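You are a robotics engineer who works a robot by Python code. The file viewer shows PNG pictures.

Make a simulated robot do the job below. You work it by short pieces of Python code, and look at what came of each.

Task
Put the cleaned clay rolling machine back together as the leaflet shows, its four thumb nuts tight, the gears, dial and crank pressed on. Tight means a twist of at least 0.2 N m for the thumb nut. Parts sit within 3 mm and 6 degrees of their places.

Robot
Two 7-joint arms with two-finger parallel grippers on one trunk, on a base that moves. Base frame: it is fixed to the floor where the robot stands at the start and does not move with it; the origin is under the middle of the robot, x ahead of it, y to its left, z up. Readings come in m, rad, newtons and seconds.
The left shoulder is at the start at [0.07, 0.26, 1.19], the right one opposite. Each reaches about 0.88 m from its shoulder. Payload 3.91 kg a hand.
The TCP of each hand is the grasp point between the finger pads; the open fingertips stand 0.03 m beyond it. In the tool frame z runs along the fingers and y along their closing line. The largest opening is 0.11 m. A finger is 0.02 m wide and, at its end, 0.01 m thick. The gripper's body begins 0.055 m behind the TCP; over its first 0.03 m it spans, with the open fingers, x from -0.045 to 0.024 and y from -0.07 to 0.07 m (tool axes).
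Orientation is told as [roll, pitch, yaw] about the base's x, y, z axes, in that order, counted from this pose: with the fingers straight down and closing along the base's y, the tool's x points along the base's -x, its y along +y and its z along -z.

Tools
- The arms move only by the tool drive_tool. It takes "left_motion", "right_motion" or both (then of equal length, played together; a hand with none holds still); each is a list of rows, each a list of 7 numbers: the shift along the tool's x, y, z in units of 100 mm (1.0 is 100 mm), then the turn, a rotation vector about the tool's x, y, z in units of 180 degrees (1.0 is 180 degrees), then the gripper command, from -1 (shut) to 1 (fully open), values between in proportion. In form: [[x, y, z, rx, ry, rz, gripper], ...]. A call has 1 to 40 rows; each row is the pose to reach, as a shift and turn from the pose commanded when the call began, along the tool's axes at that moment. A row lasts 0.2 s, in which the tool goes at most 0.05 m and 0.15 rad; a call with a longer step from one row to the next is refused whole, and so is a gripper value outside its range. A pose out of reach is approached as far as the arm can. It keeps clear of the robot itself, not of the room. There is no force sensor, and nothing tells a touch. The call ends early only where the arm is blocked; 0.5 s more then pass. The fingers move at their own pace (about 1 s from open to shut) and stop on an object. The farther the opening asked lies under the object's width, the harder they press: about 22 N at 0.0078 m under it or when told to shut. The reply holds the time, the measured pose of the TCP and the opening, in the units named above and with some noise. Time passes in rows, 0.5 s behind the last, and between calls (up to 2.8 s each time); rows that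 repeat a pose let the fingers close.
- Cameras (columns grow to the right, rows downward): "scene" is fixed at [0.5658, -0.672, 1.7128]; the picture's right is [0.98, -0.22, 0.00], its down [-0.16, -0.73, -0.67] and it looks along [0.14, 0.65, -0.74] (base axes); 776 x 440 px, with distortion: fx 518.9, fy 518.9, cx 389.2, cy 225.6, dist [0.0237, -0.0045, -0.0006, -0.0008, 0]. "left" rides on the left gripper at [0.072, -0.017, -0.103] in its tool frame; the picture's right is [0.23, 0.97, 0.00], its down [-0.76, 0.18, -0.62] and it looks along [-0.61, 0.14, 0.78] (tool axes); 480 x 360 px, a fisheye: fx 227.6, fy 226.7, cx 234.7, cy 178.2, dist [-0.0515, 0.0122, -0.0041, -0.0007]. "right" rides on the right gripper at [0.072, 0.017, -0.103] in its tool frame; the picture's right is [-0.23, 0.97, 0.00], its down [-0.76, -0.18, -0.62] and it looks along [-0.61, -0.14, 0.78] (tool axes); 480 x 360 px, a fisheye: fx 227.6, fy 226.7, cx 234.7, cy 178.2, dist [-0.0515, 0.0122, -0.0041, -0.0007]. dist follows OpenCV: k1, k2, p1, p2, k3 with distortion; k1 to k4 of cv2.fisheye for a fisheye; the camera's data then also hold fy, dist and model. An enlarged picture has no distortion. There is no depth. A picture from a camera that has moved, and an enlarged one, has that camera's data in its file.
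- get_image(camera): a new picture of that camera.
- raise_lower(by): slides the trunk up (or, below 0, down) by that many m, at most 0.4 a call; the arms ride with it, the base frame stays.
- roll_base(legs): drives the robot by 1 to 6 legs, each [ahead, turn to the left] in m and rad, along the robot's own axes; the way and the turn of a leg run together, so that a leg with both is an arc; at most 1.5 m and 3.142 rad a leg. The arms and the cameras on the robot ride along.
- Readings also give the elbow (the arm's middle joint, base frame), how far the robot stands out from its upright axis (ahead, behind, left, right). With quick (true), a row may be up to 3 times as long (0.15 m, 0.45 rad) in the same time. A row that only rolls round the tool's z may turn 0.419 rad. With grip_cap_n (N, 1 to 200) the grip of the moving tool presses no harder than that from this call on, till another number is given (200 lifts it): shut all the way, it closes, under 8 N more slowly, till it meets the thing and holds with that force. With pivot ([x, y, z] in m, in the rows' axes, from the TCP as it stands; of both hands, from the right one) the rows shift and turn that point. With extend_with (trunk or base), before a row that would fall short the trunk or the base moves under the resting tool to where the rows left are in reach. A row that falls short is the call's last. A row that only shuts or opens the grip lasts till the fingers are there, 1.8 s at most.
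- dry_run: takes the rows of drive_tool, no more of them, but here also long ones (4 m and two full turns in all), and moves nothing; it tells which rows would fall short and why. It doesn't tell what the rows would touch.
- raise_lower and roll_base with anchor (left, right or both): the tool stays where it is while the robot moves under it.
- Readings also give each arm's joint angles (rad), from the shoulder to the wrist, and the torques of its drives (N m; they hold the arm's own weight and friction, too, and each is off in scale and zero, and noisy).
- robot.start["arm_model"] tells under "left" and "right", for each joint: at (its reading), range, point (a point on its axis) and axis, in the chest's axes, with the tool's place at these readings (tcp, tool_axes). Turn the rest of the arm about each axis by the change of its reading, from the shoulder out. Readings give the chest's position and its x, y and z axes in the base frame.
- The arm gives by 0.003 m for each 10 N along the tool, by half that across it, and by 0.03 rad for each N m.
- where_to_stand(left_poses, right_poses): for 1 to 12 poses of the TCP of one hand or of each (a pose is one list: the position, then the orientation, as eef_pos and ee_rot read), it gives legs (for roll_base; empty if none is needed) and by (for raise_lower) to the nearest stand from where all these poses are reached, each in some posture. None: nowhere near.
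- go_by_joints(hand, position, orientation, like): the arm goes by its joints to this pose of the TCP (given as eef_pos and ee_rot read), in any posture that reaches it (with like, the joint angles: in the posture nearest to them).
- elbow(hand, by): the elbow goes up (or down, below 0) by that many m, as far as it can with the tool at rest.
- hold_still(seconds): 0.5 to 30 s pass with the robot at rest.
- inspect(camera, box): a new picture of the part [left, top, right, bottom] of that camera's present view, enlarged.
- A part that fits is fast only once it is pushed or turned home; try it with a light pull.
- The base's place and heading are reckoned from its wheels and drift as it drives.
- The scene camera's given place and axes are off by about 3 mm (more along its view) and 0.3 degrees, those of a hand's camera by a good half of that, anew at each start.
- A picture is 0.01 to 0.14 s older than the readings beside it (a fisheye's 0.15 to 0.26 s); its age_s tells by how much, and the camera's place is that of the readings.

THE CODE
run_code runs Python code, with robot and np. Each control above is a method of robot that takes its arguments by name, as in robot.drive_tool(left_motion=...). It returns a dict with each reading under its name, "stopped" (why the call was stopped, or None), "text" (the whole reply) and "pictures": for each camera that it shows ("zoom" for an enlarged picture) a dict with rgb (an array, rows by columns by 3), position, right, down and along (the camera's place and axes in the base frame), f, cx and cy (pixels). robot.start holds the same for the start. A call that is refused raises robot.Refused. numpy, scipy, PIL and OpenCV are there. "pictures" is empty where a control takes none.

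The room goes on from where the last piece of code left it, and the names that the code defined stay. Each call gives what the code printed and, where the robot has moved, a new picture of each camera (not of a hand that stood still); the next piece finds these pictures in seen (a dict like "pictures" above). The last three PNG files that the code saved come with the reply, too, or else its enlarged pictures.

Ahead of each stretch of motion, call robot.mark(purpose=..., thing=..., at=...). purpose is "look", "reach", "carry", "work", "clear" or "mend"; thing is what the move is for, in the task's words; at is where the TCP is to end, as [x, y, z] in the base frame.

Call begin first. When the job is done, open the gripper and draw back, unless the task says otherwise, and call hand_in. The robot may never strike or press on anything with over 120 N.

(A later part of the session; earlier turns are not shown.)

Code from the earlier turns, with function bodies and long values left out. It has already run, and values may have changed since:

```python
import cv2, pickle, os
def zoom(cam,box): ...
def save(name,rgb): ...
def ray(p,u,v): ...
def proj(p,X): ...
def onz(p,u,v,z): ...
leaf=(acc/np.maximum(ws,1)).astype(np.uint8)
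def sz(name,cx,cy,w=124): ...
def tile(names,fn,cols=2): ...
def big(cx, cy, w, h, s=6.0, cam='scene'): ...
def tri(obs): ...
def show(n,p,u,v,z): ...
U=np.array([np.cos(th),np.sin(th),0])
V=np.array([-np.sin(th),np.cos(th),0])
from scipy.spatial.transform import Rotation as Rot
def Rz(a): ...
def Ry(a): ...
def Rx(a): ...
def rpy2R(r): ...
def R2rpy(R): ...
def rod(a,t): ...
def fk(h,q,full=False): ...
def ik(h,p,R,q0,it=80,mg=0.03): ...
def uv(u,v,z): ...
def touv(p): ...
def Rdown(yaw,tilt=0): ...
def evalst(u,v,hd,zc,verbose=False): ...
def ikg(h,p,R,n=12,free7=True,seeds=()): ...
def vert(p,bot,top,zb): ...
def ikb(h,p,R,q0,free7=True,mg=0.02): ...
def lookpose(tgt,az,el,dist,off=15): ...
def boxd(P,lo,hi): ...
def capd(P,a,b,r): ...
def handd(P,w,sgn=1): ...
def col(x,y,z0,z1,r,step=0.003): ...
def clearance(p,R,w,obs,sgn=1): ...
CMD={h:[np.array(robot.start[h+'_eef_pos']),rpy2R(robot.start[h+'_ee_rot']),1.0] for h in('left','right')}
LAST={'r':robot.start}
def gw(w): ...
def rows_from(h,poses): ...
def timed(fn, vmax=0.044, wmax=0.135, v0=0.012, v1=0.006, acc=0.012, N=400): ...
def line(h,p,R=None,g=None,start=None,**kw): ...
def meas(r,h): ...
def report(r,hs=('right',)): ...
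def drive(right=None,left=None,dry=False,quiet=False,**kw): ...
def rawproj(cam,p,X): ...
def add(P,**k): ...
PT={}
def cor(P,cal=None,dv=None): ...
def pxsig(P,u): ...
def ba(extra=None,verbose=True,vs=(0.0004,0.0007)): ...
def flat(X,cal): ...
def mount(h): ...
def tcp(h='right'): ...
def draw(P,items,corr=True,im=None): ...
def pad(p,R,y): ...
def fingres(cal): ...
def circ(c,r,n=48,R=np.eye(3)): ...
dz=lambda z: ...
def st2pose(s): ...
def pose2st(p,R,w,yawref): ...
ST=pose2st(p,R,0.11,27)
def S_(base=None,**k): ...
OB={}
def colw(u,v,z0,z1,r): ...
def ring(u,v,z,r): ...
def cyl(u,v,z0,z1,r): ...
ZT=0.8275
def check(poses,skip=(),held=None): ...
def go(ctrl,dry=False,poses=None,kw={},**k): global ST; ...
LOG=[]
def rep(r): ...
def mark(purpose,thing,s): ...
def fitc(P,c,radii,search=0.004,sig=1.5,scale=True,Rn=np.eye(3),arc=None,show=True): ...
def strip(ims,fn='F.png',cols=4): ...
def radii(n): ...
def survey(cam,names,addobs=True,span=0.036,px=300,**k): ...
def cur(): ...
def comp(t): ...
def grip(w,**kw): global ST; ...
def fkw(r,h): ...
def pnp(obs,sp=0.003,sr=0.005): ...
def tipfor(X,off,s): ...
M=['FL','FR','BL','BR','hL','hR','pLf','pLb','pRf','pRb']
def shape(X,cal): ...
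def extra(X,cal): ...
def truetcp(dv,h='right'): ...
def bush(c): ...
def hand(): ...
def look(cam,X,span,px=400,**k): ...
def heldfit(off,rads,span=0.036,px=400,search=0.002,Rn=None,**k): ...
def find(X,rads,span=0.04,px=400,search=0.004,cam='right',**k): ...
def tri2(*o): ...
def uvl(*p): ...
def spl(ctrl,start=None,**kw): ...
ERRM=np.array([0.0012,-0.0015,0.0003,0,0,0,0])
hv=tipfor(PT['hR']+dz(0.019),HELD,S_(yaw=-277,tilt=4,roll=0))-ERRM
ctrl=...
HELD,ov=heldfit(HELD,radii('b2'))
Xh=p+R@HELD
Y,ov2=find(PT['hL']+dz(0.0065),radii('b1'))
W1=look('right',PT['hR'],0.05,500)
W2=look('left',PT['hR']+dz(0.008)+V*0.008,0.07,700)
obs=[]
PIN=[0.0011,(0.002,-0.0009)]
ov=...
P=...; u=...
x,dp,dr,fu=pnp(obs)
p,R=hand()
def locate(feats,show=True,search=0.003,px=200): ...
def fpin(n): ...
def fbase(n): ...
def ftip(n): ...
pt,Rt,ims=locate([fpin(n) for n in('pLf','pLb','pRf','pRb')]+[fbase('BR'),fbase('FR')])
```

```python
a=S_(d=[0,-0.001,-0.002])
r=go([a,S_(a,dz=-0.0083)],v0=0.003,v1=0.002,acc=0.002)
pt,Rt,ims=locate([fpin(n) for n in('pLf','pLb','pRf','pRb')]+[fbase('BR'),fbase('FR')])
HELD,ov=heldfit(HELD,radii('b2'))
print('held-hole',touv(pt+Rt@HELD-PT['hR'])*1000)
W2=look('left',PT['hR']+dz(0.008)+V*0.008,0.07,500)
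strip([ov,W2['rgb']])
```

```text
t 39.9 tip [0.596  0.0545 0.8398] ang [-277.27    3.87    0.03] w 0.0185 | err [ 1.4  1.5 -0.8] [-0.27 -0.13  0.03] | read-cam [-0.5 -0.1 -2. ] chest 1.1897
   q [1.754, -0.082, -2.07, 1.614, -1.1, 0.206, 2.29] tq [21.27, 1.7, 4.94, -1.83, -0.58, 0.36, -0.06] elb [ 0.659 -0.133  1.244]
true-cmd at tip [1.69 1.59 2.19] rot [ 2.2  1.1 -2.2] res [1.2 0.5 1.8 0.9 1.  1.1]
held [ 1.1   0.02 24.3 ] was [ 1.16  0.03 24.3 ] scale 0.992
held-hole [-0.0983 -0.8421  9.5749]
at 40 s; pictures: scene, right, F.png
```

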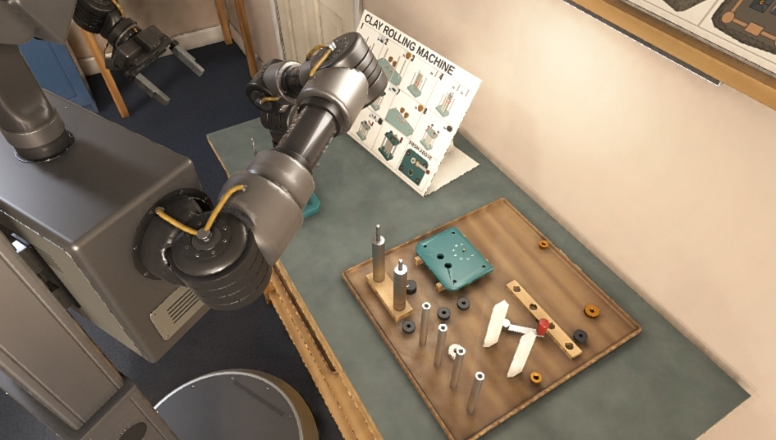

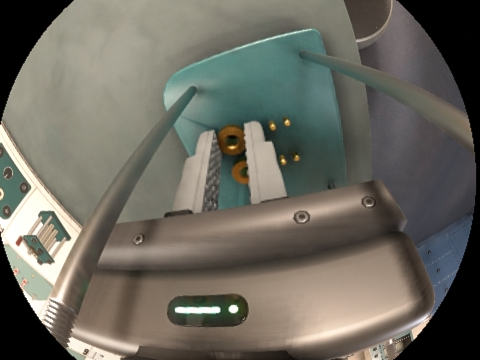

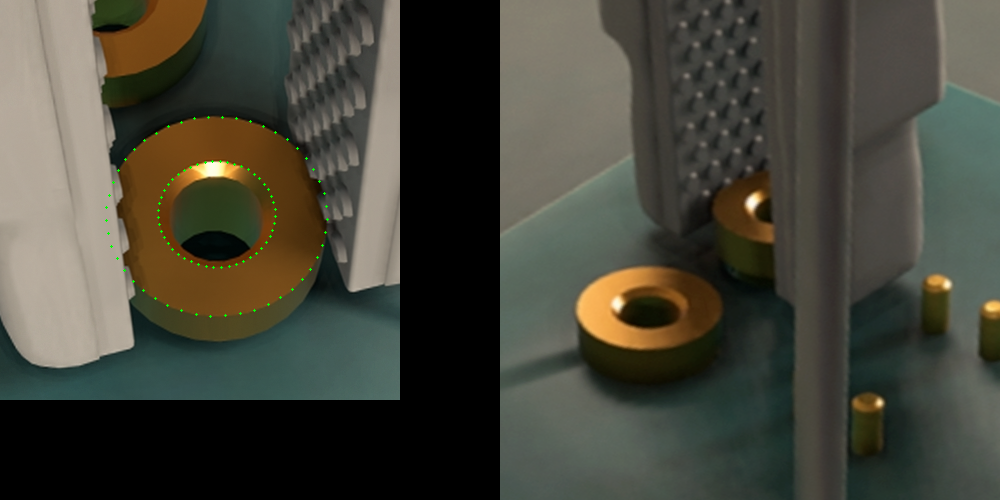

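```python
pt,Rt,ims=locate([fpin(n) for n in('pLf','pLb','pRf','pRb')]+[fbase('BR'),fbase('FR')])
print('held-hole',touv(pt+Rt@HELD-PT['hR'])*1000)
print(cur()-ST)
W2=look('left',PT['hR']+dz(0.008)+V*0.008,0.07,500)
W3=look('right',PT['hR']+dz(0.008)+V*0.008,0.09,500)
strip([W3['rgb'],W2['rgb']])
print(LAST['r']['text'])
```

```text
true-cmd at tip [1.69 1.59 2.18] rot [ 2.   1.2 -2.2] res [1.2 0.5 1.8 0.9 1.  1.1]
held-hole [-0.0991 -0.8421  9.5697]
[ 0.0014  0.0015 -0.0008 -0.2741 -0.1317  0.0312  0.    ]
time: 39.9
left_eef_pos: [0.3327, 0.3913, 1.0895]
left_ee_rot: [-0.001, -0.875, -0.601]
left_gripper_width: 0.1099
left_joint angles: [2.037, 1.262, -1.864, 2.234, -0.719, 0.473, 1.438]
left_joint torques: [13.5, -5.32, 8.5, 0.65, 1.44, 0.07, -0.02]
left_elbow: [-0.0832, 0.4766, 1.2448]
right_eef_pos: [0.5492, 0.2377, 0.8678]
right_ee_rot: [0.0, 0.067, 1.76]
right_gripper_width: 0.0185
right_joint angles: [1.754, -0.082, -2.07, 1.614, -1.1, 0.206, 2.29]
right_joint torques: [21.27, 1.7, 4.94, -1.83, -0.58, 0.36, -0.06]
right_elbow: [0.6676, 0.0771, 1.2445]
right joints allow a turn about the tool's z of: [0.698, -5.411]
trunk travel left (down, up): [-0.7, 0.24]
robot x, y, heading: [0.2127, -0.0978, 0.797]
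stands out: [0.536, 0.284, 0.685, 0.323]
chest position: [0.2143, -0.093, 1.1897]
chest axes: [[0.7006, 0.7135, -0.0007], [-0.7135, 0.7006, -0.0004], [0.0003, 0.0008, 1.0]]
at 40 s; pictures: F.png
```

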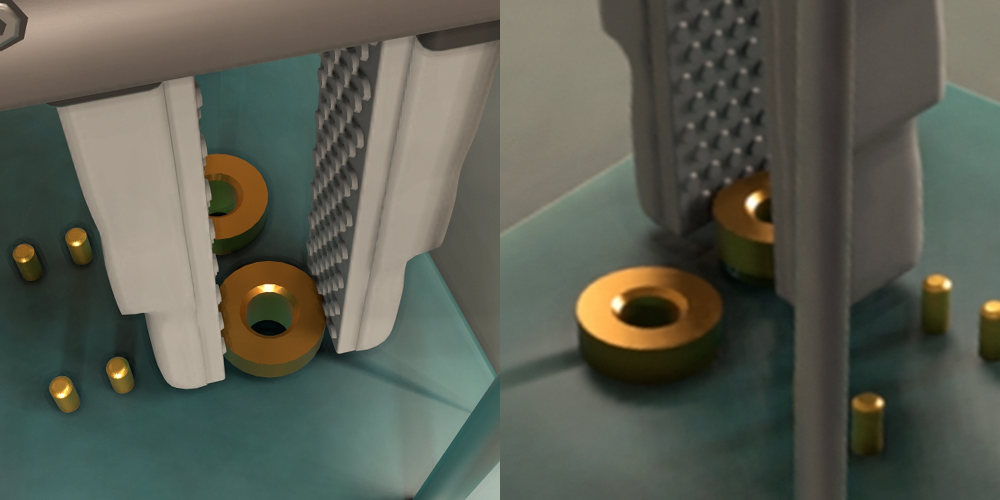

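```python
def jac(r):
    p,R,P,Ax=fk('right',r['right_joint angles'],True);Cx=np.array(r['chest axes']).T;tip=p+R[:,2]*0.03
    J=np.vstack([np.cross(Ax,tip-P).T,Ax.T]);T=np.array([U,V,[0,0,1]])@Cx
    return np.vstack([T@J[:3],T@J[3:]])
J=jac(LAST['r']);print(-J[:3]*10)
for r,_,_,s in LOG[-10:]: print(r['time'],r['right_joint torques'],r['right_joint angles'])
for c in('scene','right','left'): print(robot.get_image(camera=c)['pictures'][c]['age_s'])
```

```text
[[-3.1168 -3.6986  2.5827  2.9095  1.6368  1.8241  0.0005]
 [-1.6256  1.786  -3.3553  2.146  -2.4245  1.2257 -0.0001]
 [-3.9981 -0.4546 -2.1177  0.5147  0.1461 -0.0992  0.    ]]
22.0 [20.3, 2.41, 6.3, -3.35, 0.23, -0.1, -0.01] [1.918, -0.035, -1.97, 1.717, -1.086, 0.216, -0.38]
23.2 [20.78, 1.46, 6.05, -2.66, 0.31, -0.11, -0.08] [1.772, -0.066, -2.047, 1.662, -1.035, 0.087, -0.414]
24.1 [20.09, 1.71, 6.0, -1.91, 0.38, -0.04, -0.01] [1.751, -0.072, -2.058, 1.649, -1.028, 0.075, -0.419]
24.7 [21.11, 1.18, 6.18, -2.57, 0.28, -0.05, -0.08] [1.749, -0.073, -2.059, 1.648, -1.028, 0.073, -0.419]
31.1 [18.54, -0.61, 0.92, -5.84, 0.21, 0.03, -0.03] [1.597, 0.869, -2.449, 0.442, -1.107, 0.698, -0.284]
31.8 [18.64, 0.19, 0.73, -6.19, 0.21, 0.05, -0.03] [1.555, 0.859, -2.45, 0.421, -1.068, 0.717, -0.26]
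32.4 [18.89, 0.1, 1.07, -5.88, 0.18, -0.03, -0.07] [1.553, 0.859, -2.45, 0.421, -1.066, 0.719, -0.258]
38.2 [21.97, 2.12, 6.3, -2.15, -0.03, 0.16, -0.03] [1.775, -0.089, -2.063, 1.604, -1.107, 0.232, 2.288]
38.9 [20.85, 2.08, 6.13, -2.33, 0.05, 0.04, -0.04] [1.775, -0.08, -2.061, 1.623, -1.108, 0.223, 2.297]
39.9 [21.27, 1.7, 4.94, -1.83, -0.58, 0.36, -0.06] [1.754, -0.082, -2.07, 1.614, -1.1, 0.206, 2.29]
0.056
0.231
0.198
at 40 s; pictures: none, as the robot has not moved
```

```python
def timed(fn,vmax=0.044,wmax=0.135,v0=0.012,v1=0.0004,acc=0.012,N=500,k=1.7):
    ss=1-(1-np.linspace(0,1,N+1))**1.6;P=[fn(s) for s in ss]
    d=np.array([max(np.linalg.norm(b[0]-a[0]),Rot.from_matrix(a[1].T@b[1]).magnitude()*vmax/wmax,1e-9) for a,b in zip(P[:-1],P[1:])])
    L=np.r_[0,np.cumsum(d)];m=(L[1:]+L[:-1])/2;x=L[-1]-m
    v=np.minimum(np.minimum(vmax,v1+k*x),np.minimum(np.sqrt(v0**2+2*acc*m),np.sqrt(v1**2+2*acc*x)))
    T=np.r_[0,np.cumsum(d/v)];n=max(1,int(np.ceil(T[-1])))
    return [fn(s) for s in np.interp(np.arange(1,n+1)/n*T[-1],T,ss)]
ps=spl([S_(dz=0.1)]);print([round((a[0][2]-ps[-1][0][2])*1000,1) for a in ps])
mark('clear','second lower bush',S_(z=1.0))
r=grip(0.025)
pt,Rt,ims=locate([fpin(n) for n in('pLf','pLb','pRf','pRb')]+[fbase('BR'),fbase('FR')])
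W2=look('left',PT['hR']+dz(0.008)+V*0.008,0.07,500)
W3=look('right',PT['hR']+dz(0.008)+V*0.008,0.09,500)
strip([W3['rgb'],W2['rgb']])
```

```text
[np.float64(-82.5), np.float64(-53.4), np.float64(-24.1), np.float64(-6.4), np.float64(-1.0), np.float64(0.0)]
t 41.3 tip [0.5946 0.0535 0.839 ] ang [-277.25    4.26   -0.13] w 0.0256 | err [ 0.   0.5 -1.7] [-0.25  0.26 -0.13] | read-cam [ 0.9 -1.6  0.2] chest 1.1898
   q [1.754, -0.084, -2.07, 1.613, -1.105, 0.211, 2.29] tq [21.58, 2.19, 5.88, -1.91, 0.01, 0.15, -0.01] elb [ 0.66  -0.132  1.243]
true-cmd at tip [ 1.78  0.38 -1.09] rot [-0.2 -0.2 -5. ] res [2.1 6.8 2.4 2.4 3.4 2.4]
at 41 s; pictures: scene, right, F.png
```

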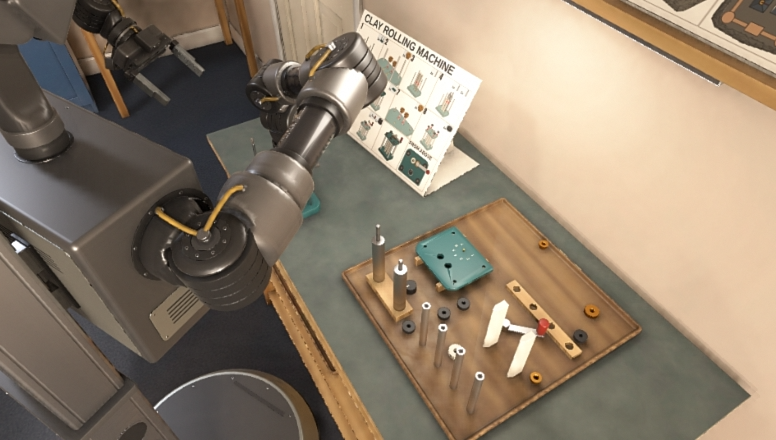

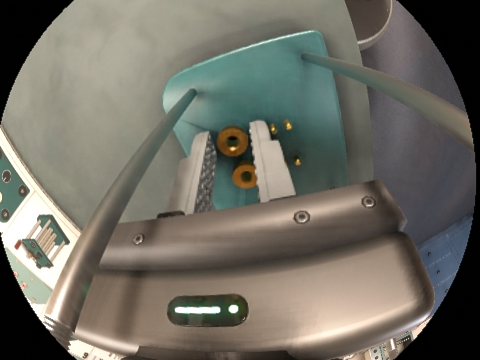

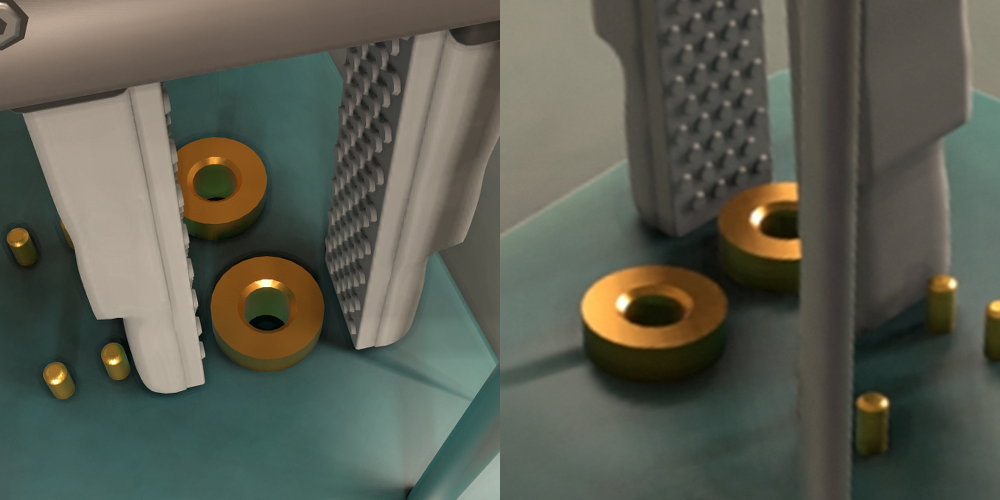

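```python
W=look('left',uv(0.87,0.13,0.95),0.5,800)
strip([W['rgb']])
a=cv2.resize(leaf[210:500,860:1110],None,fx=3,fy=3,interpolation=cv2.INTER_CUBIC);b=cv2.resize(leaf[210:500,1240:1490],None,fx=3,fy=3,interpolation=cv2.INTER_CUBIC)
strip([a,b],'G.png')
```

```text
at 41 s; pictures: F.png, G.png
```

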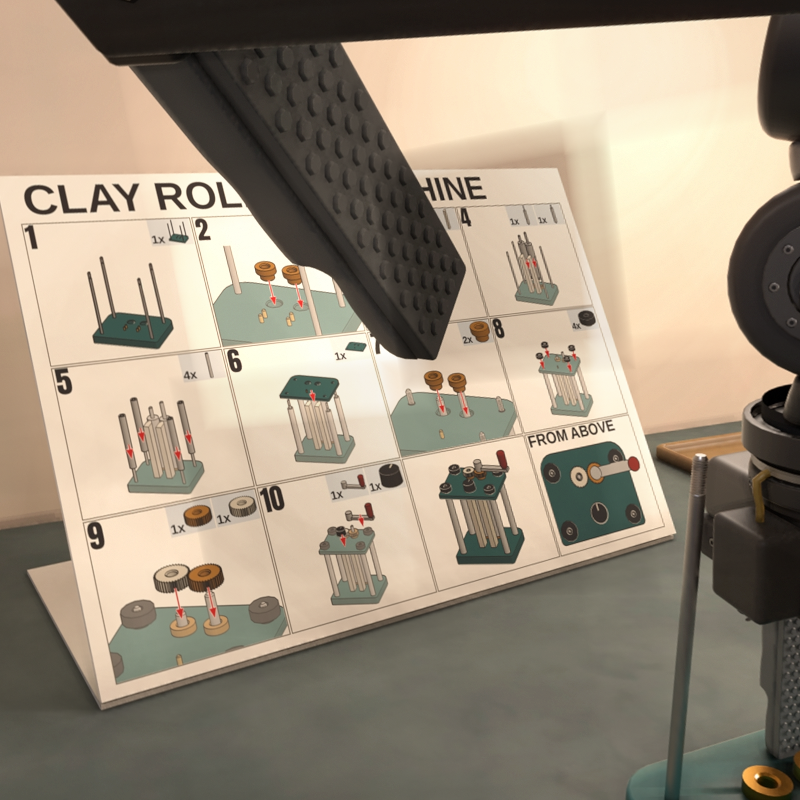

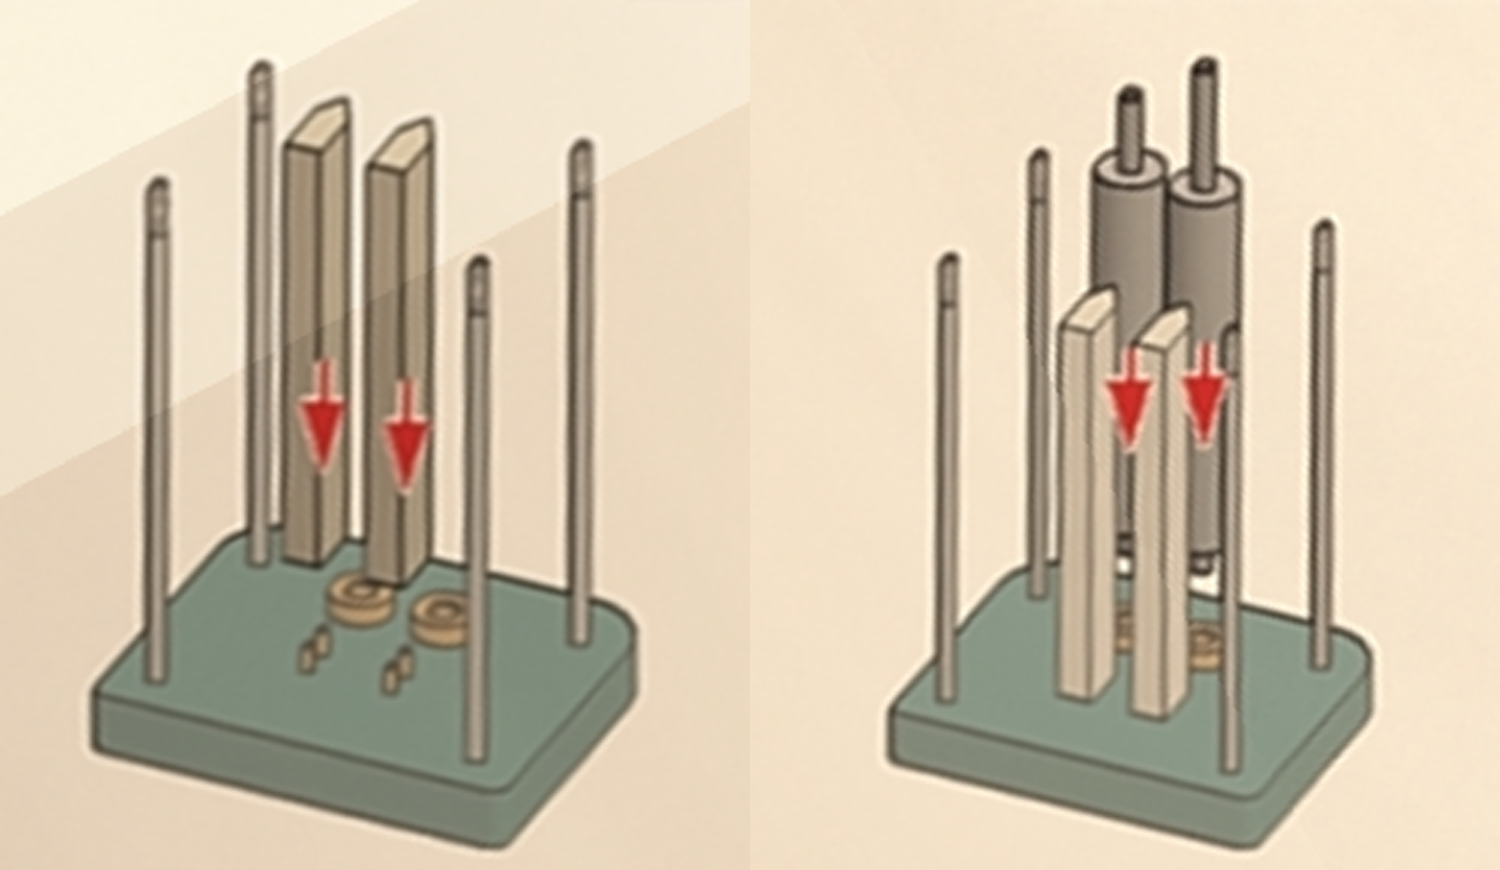

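```python
def crop(im,x,y,w,h,s): return cv2.resize(im[y:y+h,x:x+w],None,fx=s,fy=s,interpolation=cv2.INTER_CUBIC)
strip([crop(leaf,120,770,190,110,4),crop(leaf,505,770,190,110,4),crop(leaf,1275,770,190,110,4),crop(leaf,865,1120,190,110,4)],cols=2)
```

```text
at 41 s; pictures: F.png
```

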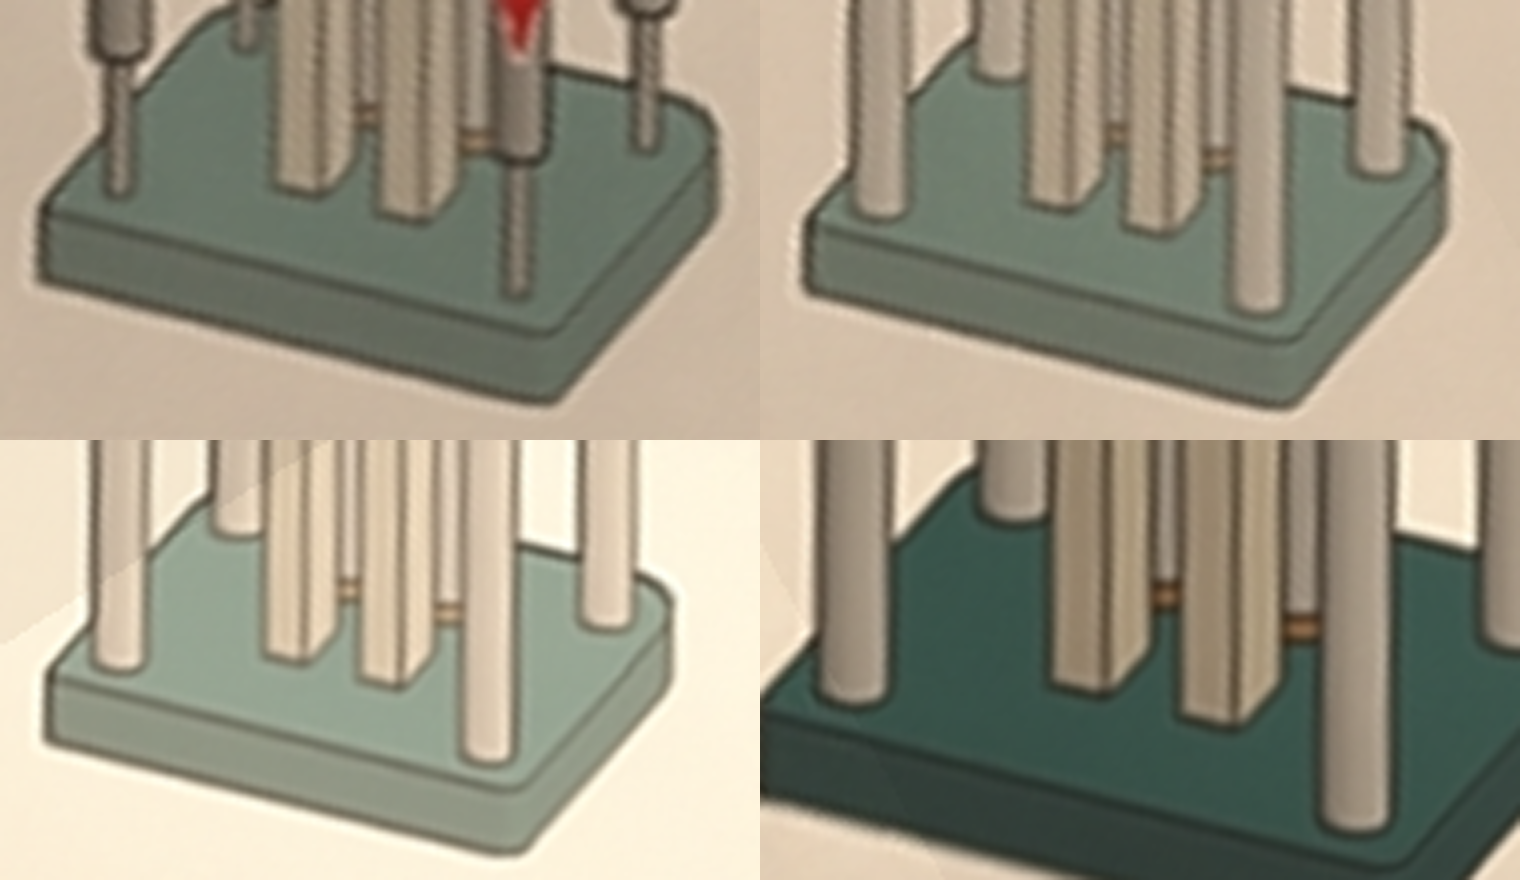

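```python
check(spl([S_(dz=0.15)]))
mark('clear','second lower bush',S_(dz=0.15))
r=robot.raise_lower(by=0.15,anchor='left');LAST['r']=r
ST=S_(dz=0.15);CMD['right']=list(st2pose(ST));rep(r);print(r['left_eef_pos'],r['left_ee_rot'],r['stopped'],r['trunk travel left (down, up)'])
OB['bR']=cyl(*touv(PT['hR'])[:2],0.84,0.846,0.01)
OB['plate']=np.array([list(uv(u,v,0.858))+[0.004] for u in np.arange(0.738,0.86,0.008) for v in np.arange(-0.36,-0.22,0.008)])
SC={'sc1':(0.7612,-0.4825),'sc2':(0.7612,-0.5523)};ZSC=0.9537
gs=S_(p=[SC['sc1'][0]-0.011,SC['sc1'][1],ZSC-0.021],yaw=-180,tilt=0,roll=0,w=0.03);hv=S_(gs,z=ZSC+0.008)
ctrl=[S_(dz=0.06),S_(u=0.68,v=-0.12,z=1.06,yaw=-250,tilt=0),S_(hv,v=-0.42,z=1.05,yaw=-185),hv]
ps=spl(ctrl);check(ps);drive(right=ps+spl([gs],start=hv),dry=True)
```

```text
clear {'FL': (25.3, 'body'), 'FR': (17.9, 'cam'), 'BL': (10.1, 'side'), 'BR': (9.9, 'flange'), 'bL': (12.1, 'tip'), 'pins': (1.8, 'tip')}
t 44.0 tip [0.5955 0.0521 0.9886] ang [-277.17    4.42   -0.14] w 0.0256 | err [ 0.9 -0.9 -2.1] [-0.17  0.42 -0.14] | read-cam [ 0.4 -0.3  0.1] chest 1.3377
   q [1.758, -0.084, -2.072, 1.614, -1.101, 0.215, 2.29] tq [21.67, 2.0, 6.32, -2.29, -0.07, 0.16, -0.03] elb [ 0.658 -0.128  1.395]
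[0.3325, 0.3908, 1.0894] [0.001, -0.874, -0.603] None [-0.85, 0.09]
clear {'BR': (24.8, 'tip'), 'sc1': (11.4, 'tip')}
dry 23 every row is in reach
at 44 s; pictures: scene, right
```

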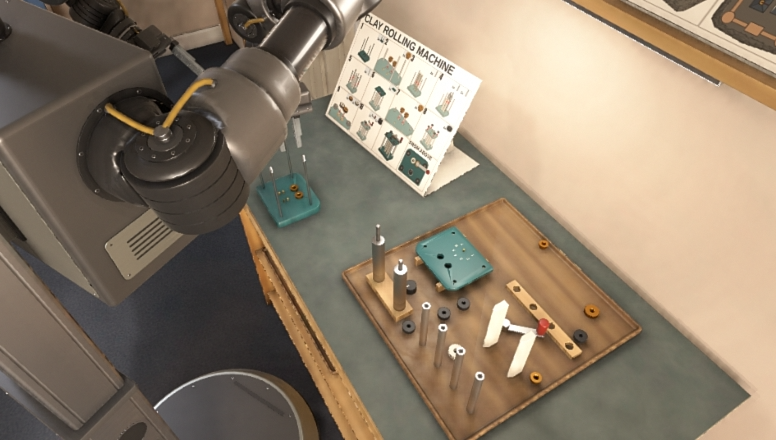

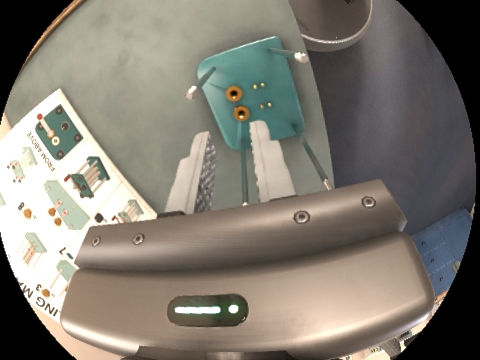

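```python
PT['bL']=PT['hL']+dz(0.0065);PT['bR']=PT['hR']+dz(0.0065)
def feat(n):
    if n in('FL','FR','BL','BR'): return ftip(n)
    if n[0]=='p' and n[1] in'LR': return fpin(n)
    if n in('bL','bR'): return (PT[n],radii('b1'),None,0.032)
ims=[];new=[]
for cam,names in(('right',['FL','FR','BL','BR','pLf','pLb','pRf','pRb','bL','bR']),('left',['FL','FR','BL','BR','pLf','pRf','pRb','bL','bR']),('scene',['pLf','pLb','pRf','pRb','bL','bR'])):
    for n in names:
        X,rads,arc,span=feat(n);P=look(cam,X,span,160);u,k,ov=fitc(P,X,rads,search=0.003,scale=False,sig=1.2)
        ims.append(ov);new.append((P,n,u));print(cam,n,np.round((u-proj(cor(P),X))*span/160*1000,1),end='; ')
strip(ims,cols=10)
```

```text
right FL [-0.2  2.1]; right FR [ 0.  -1.2]; right BL [-2.4 -2.1]; right BR [-0.1 -0.9]; right pLf [ 0.2 -1.7]; right pLb [ 0.2 -1.8]; right pRf [ 0.3 -1.6]; right pRb [ 0.2 -1.5]; right bL [-0.1 -2. ]; right bR [ 0.2 -0.7]; left FL [-0.1 -0.1]; left FR [ 0.2 -0.2]; left BL [-0.4 -0.2]; left BR [2.3 0.6]; left pLf [0.1 0.3]; left pRf [0.1 0.4]; left pRb [0.1 0.3]; left bL [-0.2  1.2]; left bR [0.7 0.6]; scene pLf [-0.4  0. ]; scene pLb [-0.3 -0. ]; scene pRf [-0.5 -0.1]; scene pRb [-0.5 -0. ]; scene bL [-0.6  0.4]; scene bR [-0.3  1.1];
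at 44 s; pictures: F.png
```

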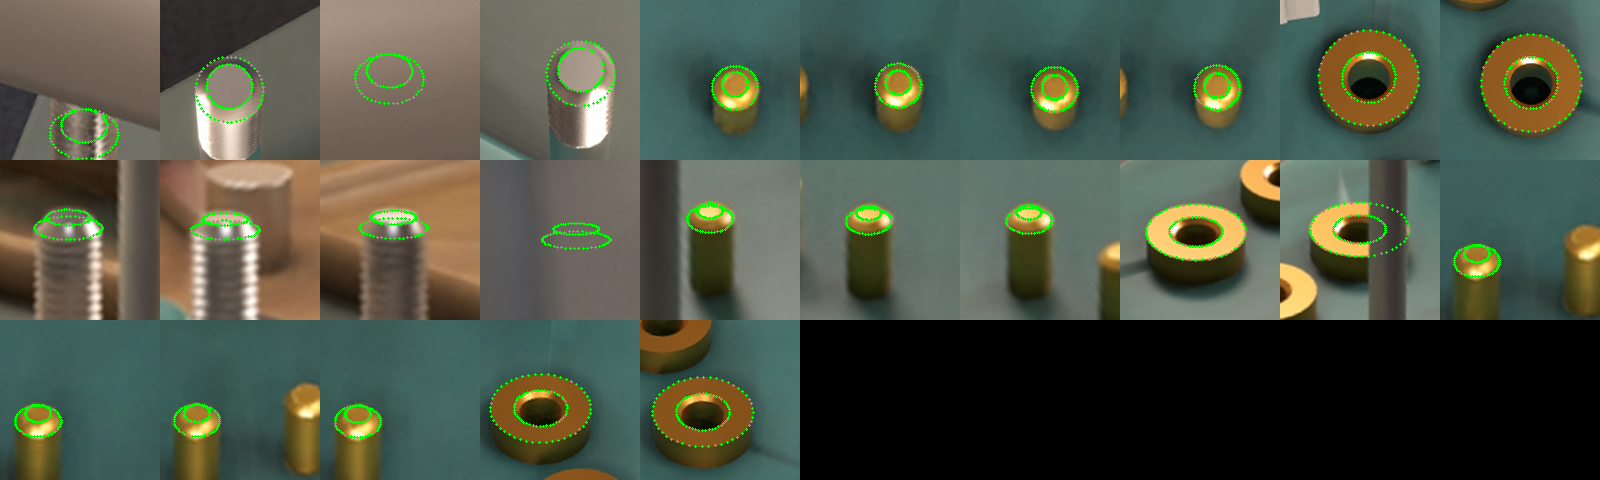

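```python
for P,n,u in new:
    if (P['cam'],n) in(('right','FL'),('right','BL'),('left','BR')): continue
    add(P,**{n:(u[0],u[1],0.5)})
sd=ba(extra,vs=(0.001,0.002))
for n in M+['bL','bR','r1','r2','sp1','pl1','pin']: print(n,touv(PT[n]),np.round(sd[n]*1000,1))
mark('reach','first scraper',gs)
r=go(ctrl)
def scpoly(uf,v,z,s=-1): return uvl(*[(uf+s*a,v+b,z) for a,b in((0,.006),(0,-.006),(.0215,-.006),(.03,-.001),(.03,.001),(.0215,.006),(0,.006))])
W1=look('right',uv(0.748,-0.4825,ZSC),0.05,600);W2=look('scene',uv(0.748,-0.4825,ZSC),0.05,600)
it=[scpoly(*SC['sc1'],ZSC),scpoly(*SC['sc1'],ZT)]
strip([draw(W1,it),draw(W2,it)])
```

```text
scene [-6.   2.6  3.9  4.   6.5  1.2] +- [1.8 1.8 1.5 1.5 1.5 1.2]
left [-0.8 -0.2 -3.7  0.7  1.3  1. ] +- [1.1 1.3 1.  1.5 1.7 1.7]
right [1.  1.1 0.7 0.4 2.8 1.5] +- [0.2 0.7 1.1 1.2 1.3 1.3]
drift [-0.3974  2.3327 -3.1823] cost 43.11011474464341 341
FL [0.5342 0.1223 0.9903] [0.6 0.6 1.2]
FR [0.5342 0.0143 0.9903] [0.5 0.6 1.2]
BL [0.6082 0.1223 0.9903] [0.6 0.6 1.2]
BR [0.6084 0.0145 0.9902] [0.5 0.6 1.2]
hL [0.5964 0.0823 0.8396] [0.6 0.6 1.2]
hR [0.5963 0.0549 0.8395] [0.6 0.7 1.2]
pLf [0.5583 0.0826 0.8473] [0.6 0.6 1.2]
pLb [0.5683 0.0825 0.8473] [0.6 0.7 1.2]
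pRf [0.5583 0.0545 0.8473] [0.6 0.6 1.2]
pRb [0.5683 0.0545 0.8473] [0.6 0.6 1.2]
bL [0.5963 0.0828 0.8452] [0.6 0.6 1.2]
bR [0.5962 0.0542 0.8452] [0.6 0.6 1.2]
r1 [ 0.6376 -0.2525  1.0036] [0.6 0.6 1.3]
r2 [ 0.6378 -0.3324  0.9879] [0.7 0.7 1.3]
sp1 [ 0.6381 -0.4174  0.9542] [0.7 0.7 1.3]
pl1 [ 0.7606 -0.2379  0.8547] [0.6 0.7 1.3]
pin [ 0.8228 -0.2918  0.8622] [0.7 0.8 1.3]
t 48.5 tip [ 0.7487 -0.4839  0.9608] ang [-180.14   -0.11    0.09] w 0.0305 | err [-1.5 -1.4 -0.9] [-0.14 -0.11  0.09] | read-cam [ 1.2  0.2 -0.6] chest 1.3372
   q [1.878, 1.419, -2.248, 1.876, -1.201, -0.063, -0.658] tq [10.37, -5.83, 6.53, -0.56, 0.11, 0.03, -0.02] elb [ 0.599 -0.643  1.343]
at 49 s; pictures: scene, right, F.png
```

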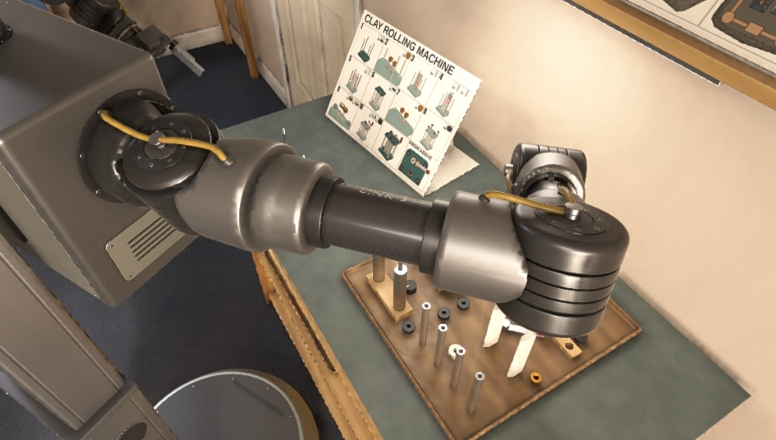

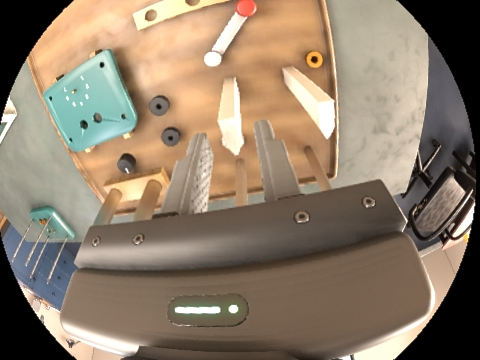

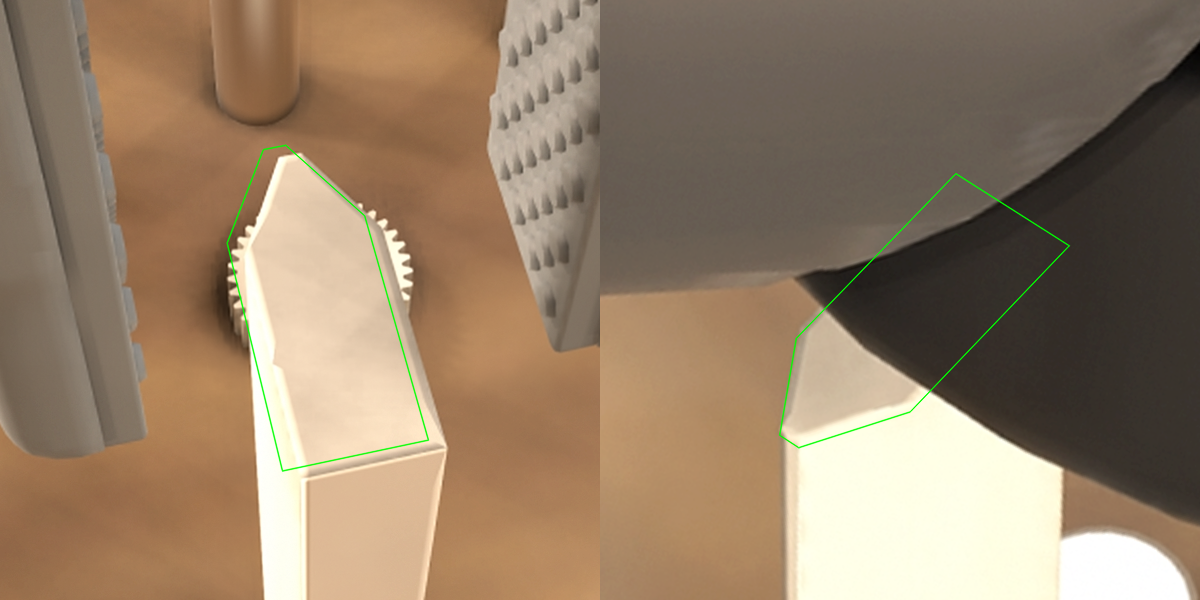

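```python
a=(touv(onz(cor(W1),300,482,ZSC))+touv(onz(cor(W1),446,449,ZSC)))/2;print(a)
gs=S_(gs,u=a[0]-0.011,v=a[1])
go([gs]);r=grip(0)
W1=look('right',uv(a[0],a[1],ZT+0.003),0.04,500);W2=look('right',uv(a[0],a[1],ZSC),0.04,500);W3=look('scene',uv(a[0]-.015,a[1],ZT+0.003),0.05,500)
it=[scpoly(a[0],a[1],ZSC),scpoly(a[0],a[1],ZT)]
strip([draw(W,it) for W in(W1,W2,W3)])
```

```text
[ 0.7624 -0.4813  0.9537]
t 50.6 tip [ 0.7504 -0.4828  0.931 ] ang [-180.15   -0.17    0.09] w 0.0305 | err [-1.  -1.4 -1.7] [-0.15 -0.17  0.09] | read-cam [ 1.  -0.2 -0.2] chest 1.3415
   q [1.637, 1.395, -2.101, 1.824, -1.115, -0.098, -0.684] tq [11.64, -1.26, 6.71, -0.56, 0.32, 0.13, -0.01] elb [ 0.61  -0.632  1.334]
t 51.4 tip [ 0.7521 -0.4816  0.9319] ang [-180.19   -0.04    0.08] w 0.0114 | err [ 0.7 -0.3 -0.8] [-0.19 -0.04  0.08] | read-cam [-0.2 -0.3 -0.7] chest 1.3415
   q [1.639, 1.395, -2.101, 1.824, -1.117, -0.098, -0.684] tq [10.6, -1.17, 6.33, -0.43, 0.14, 0.06, -0.05] elb [ 0.609 -0.636  1.331]
at 51 s; pictures: scene, right, F.png
```

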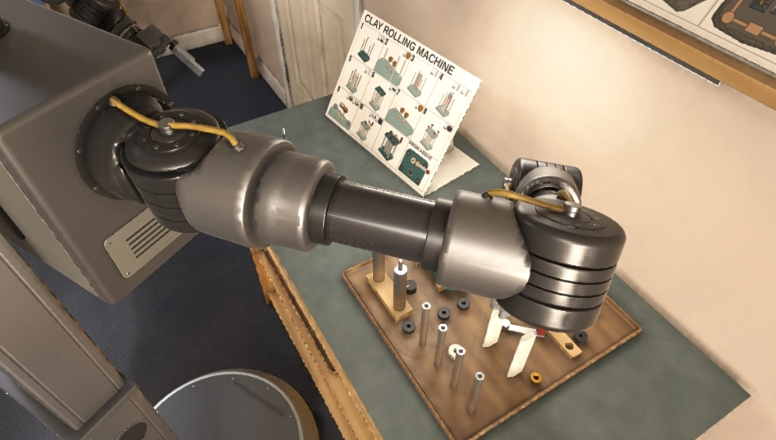

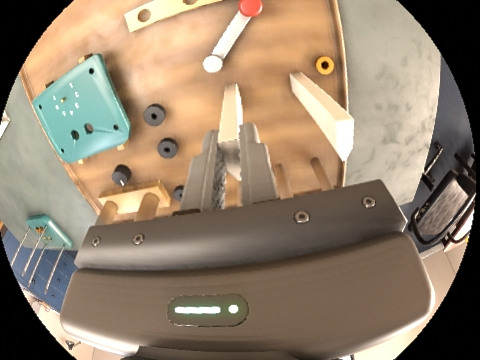

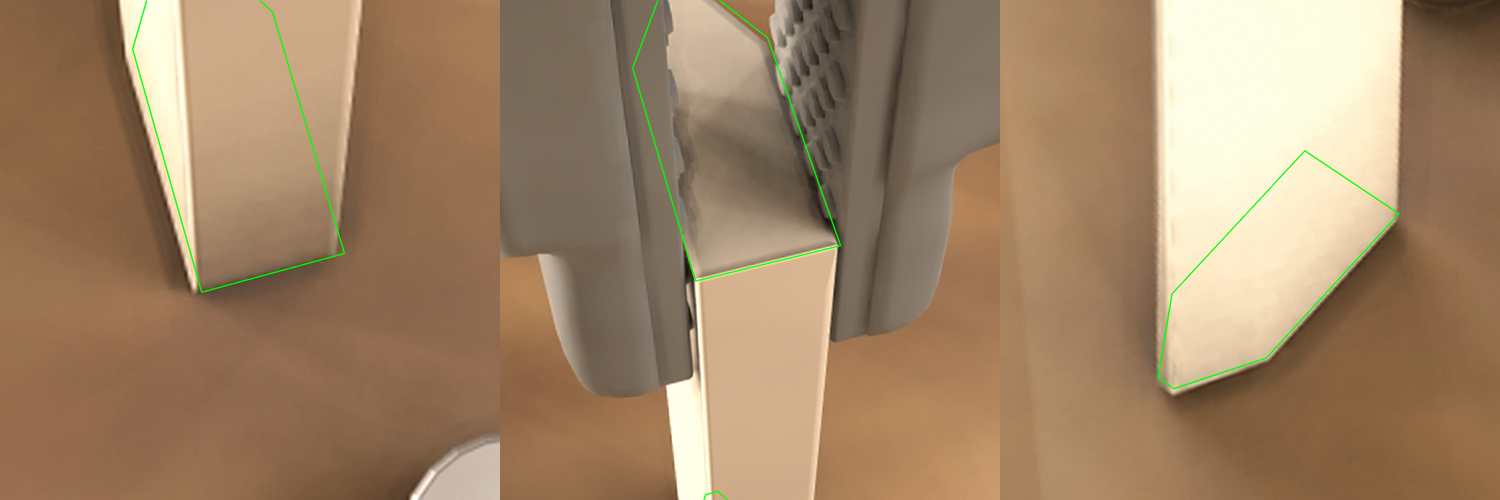

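```python
p,R=hand();HELD=R.T@(uv(a[0],a[1]-0.0005,ZT)-p);print(HELD)
OB.pop('sc1')
UC,VC,ZB=0.57125,0.0684,0.8396
TS={'R':uv(0.5583-0.0058,0.0545,ZB),'L':uv(0.5583-0.0058,0.0826,ZB)}
hv=tipfor(TS['R']+dz(0.0125),HELD,S_(yaw=0,tilt=0,roll=0))-np.array([.0015,0,-.001,0,0,0,0])
ctrl=[S_(dz=0.075,dyaw=3),S_(u=0.75,v=-0.25,z=1.01,yaw=-100),S_(hv,u=0.57,v=-0.12,z=1.01,yaw=-10),S_(hv,v=-0.02,z=1.005),S_(hv,z=1.0),hv]
ps=spl(ctrl);hs=(HELD+[-.013,0,-.016],HELD+[-.013,0,-.11],0.017,0.012)
check(ps,held=hs);drive(right=ps,dry=True)
```

```text
[0.011  0.0005 0.1352]
clear {'hub': (17.2, 'held'), 'BR': (24.1, 'held'), 'FR': (10.1, 'held'), 'bR': (15.3, 'held'), 'pins': (5.6, 'held'), 'bL': (23.0, 'held')}
dry 31 every row is in reach
at 51 s; pictures: scene
```

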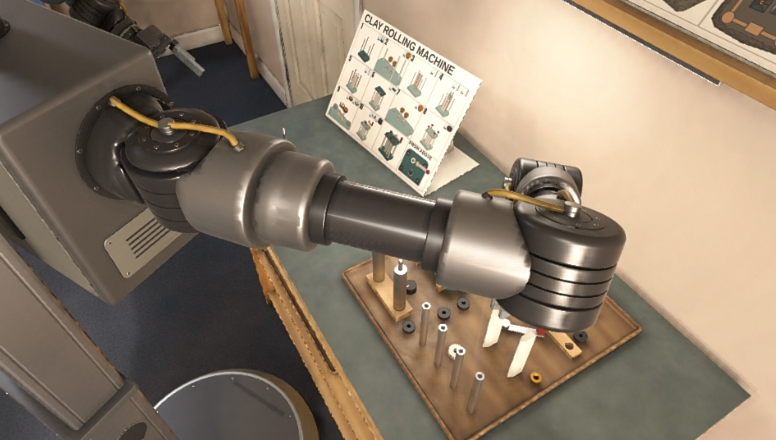

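```python
ctrl[3]=S_(hv,u=0.568,v=-0.02,z=1.005);ctrl[4]=S_(hv,du=0.003,z=1.0)
mark('carry','first scraper',S_(hv,dz=-0.0125))
r=go(ctrl)
def scheld(p,R,off): return np.array([p+R@(off+[-a,b,0]) for a,b in((0,.006),(0,-.006),(.0215,-.006),(.03,-.001),(.03,.001),(.0215,.006),(0,.006))])
def scviews(T,px=520):
    p,R=hand();it=[scheld(p,R,HELD)]+[PT[n] for n in('pLf','pLb','pRf','pRb')]+[(circ(PT[n],.01),(255,0,0)) for n in('bL','bR')]
    Ws=[look(c,T+U*0.012+dz(0.008)+V*(0.0684-T@V)*0.6,0.065,px) for c in('right','left','scene')]
    strip([draw(W,it) for W in Ws]);return Ws
Ws=scviews(TS['R'])
```

```text
t 58.4 tip [0.561  0.0543 0.9577] ang [-0.26 -0.01  0.08] w 0.0114 | err [-1.   0.3 -0.6] [-0.26 -0.01  0.08] | read-cam [ 1.9 -0.3 -0.9] chest 1.3387
   q [1.613, -0.051, -1.957, 1.695, -1.182, -0.005, -2.491] tq [20.6, 0.8, 6.61, -0.91, 0.26, -0.01, -0.06] elb [ 0.667 -0.137  1.341]
at 58 s; pictures: scene, right, F.png
```

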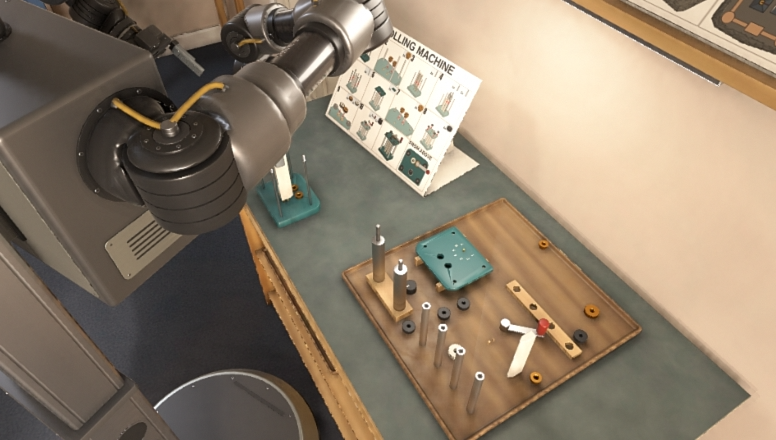

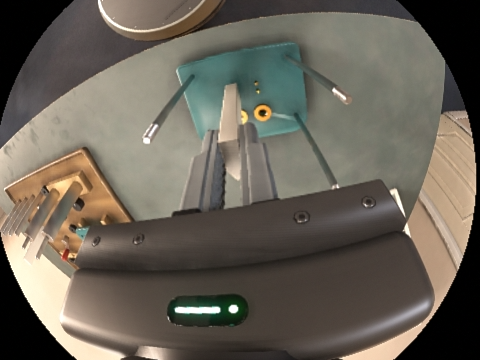

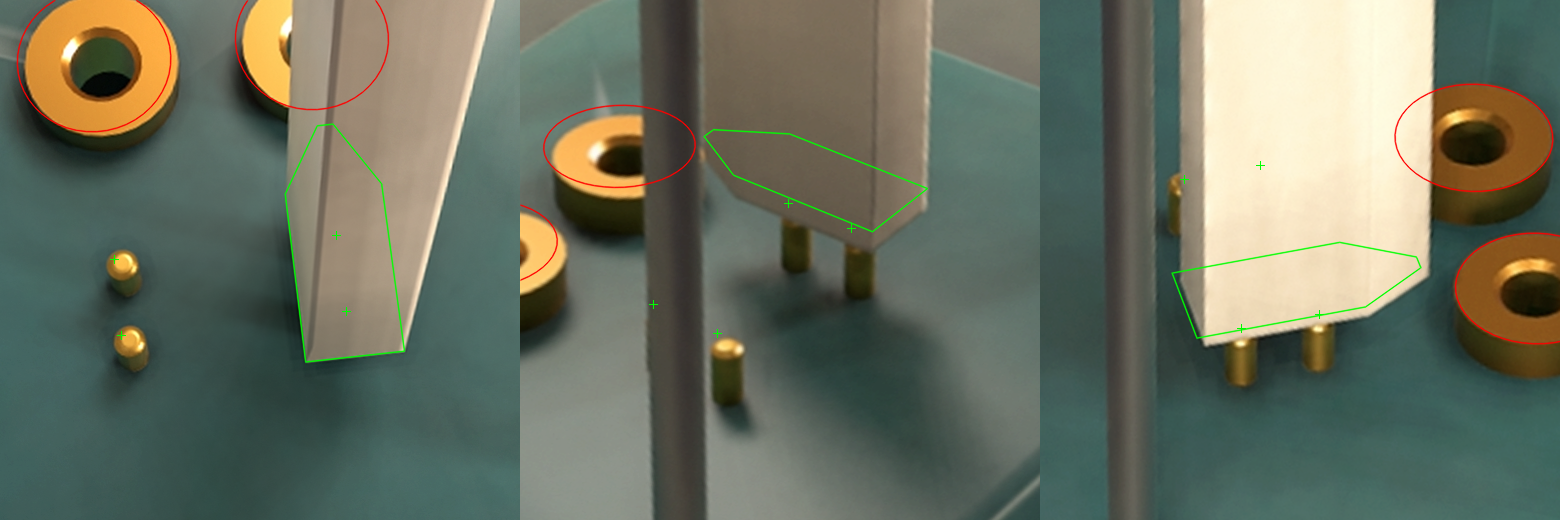

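```python
def solve(X,rel):
    """rel: (view,(dx,dy)) pixel offset of the held point against the world; None for an unknown component"""
    Am=[];b=[]
    for P,d in rel:
        Q=cor(P);Jm=np.array([(proj(Q,X+e*1e-4)-proj(Q,X))/1e-4 for e in np.eye(3)]).T;s=np.linalg.norm(Jm[0])
        for i in(0,1):
            if d[i] is not None: Am.append(Jm[i]/s);b.append(d[i]/s)
    Am=np.array(Am);b=np.array(b);x=np.linalg.solve(Am.T@Am+0.01*np.eye(3),Am.T@b)
    print('d',np.round(touv(x)*1000,2),'res',np.round((Am@x-b)*1000,2));return X+x
p,R=hand();Xh=solve(p+R@HELD,[(Ws[0],(-8,-5)),(Ws[1],(-8.5,9.5)),(Ws[2],(9,8))])
print('held-target',touv(Xh-TS['R'])*1000)
ims=[]
for du in(0.006,0.016):
    X=uv(0.7612-du,-0.4825,ZT+0.0077);Y,ov=find(X,PIN,span=0.025,cam='scene',scale=False,search=0.003);ims.append(ov)
W=look('scene',uv(0.75,-0.4825,ZT),0.045,400);W.update()
ims.append(draw(W,[scpoly(0.7612,-0.4825,ZT)]))
W=look('scene',uv(0.75,-0.5523,ZT),0.045,400);ims.append(draw(W,[scpoly(0.7612,-0.5523,ZT)]))
strip(ims)
```

```text
d [ 1.15  0.44 -1.82] res [ 0.31 -0.   -0.17  0.14 -0.1  -0.17]
held-target [-0.3497  0.4407 11.6842]
found [ 0.7558 -0.482   0.8352] shift [0.6 0.5 0. ] scale 1
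found [ 0.7458 -0.4821  0.8352] shift [0.6 0.4 0. ] scale 1
at 58 s; pictures: F.png
```

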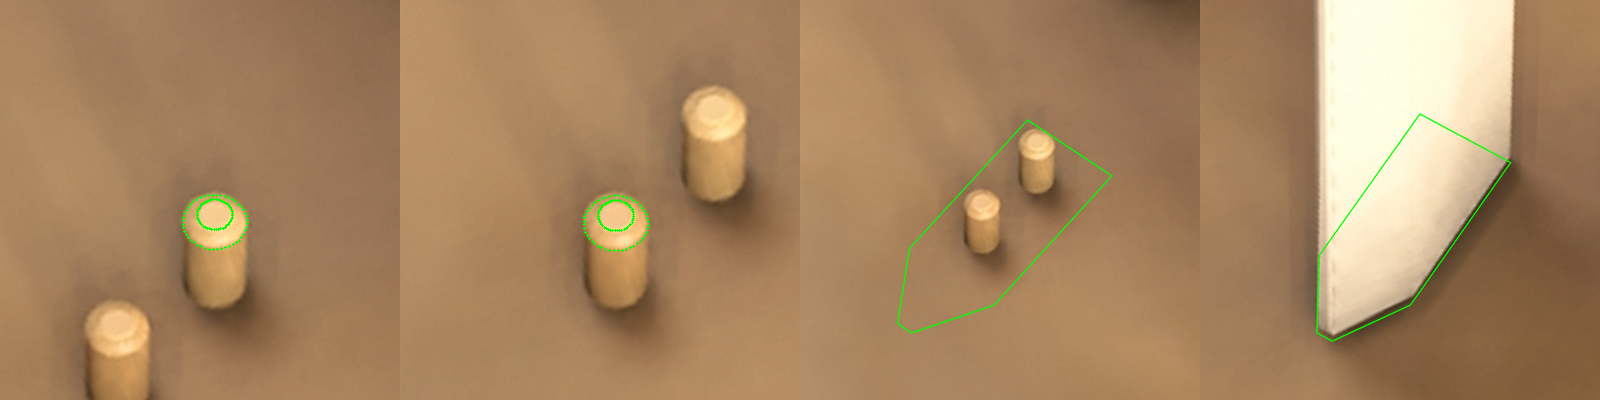

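```python
TS={'R':uv(0.5583-0.006,0.0545,ZB),'L':uv(0.5583-0.006,0.0826,ZB)}
SLOW=dict(v0=0.003,acc=0.002)
a=S_(d=[0.00015,-0.0004,-0.003])
r=go([a,S_(a,dz=-0.009)],**SLOW)
Ws=scviews(TS['R'])
```

```text
t 59.4 tip [0.5617 0.0532 0.9454] ang [-0.26 -0.04 -0.23] w 0.0114 | err [-0.5 -0.4 -0.9] [-0.26 -0.04 -0.23] | read-cam [ 1.4 -0.4 -0.3] chest 1.3388
   q [1.59, -0.051, -1.97, 1.686, -1.168, -0.028, -2.499] tq [20.12, 0.28, 5.82, -0.79, -0.08, 0.19, -0.1] elb [ 0.668 -0.137  1.332]
at 59 s; pictures: scene, right, F.png
```

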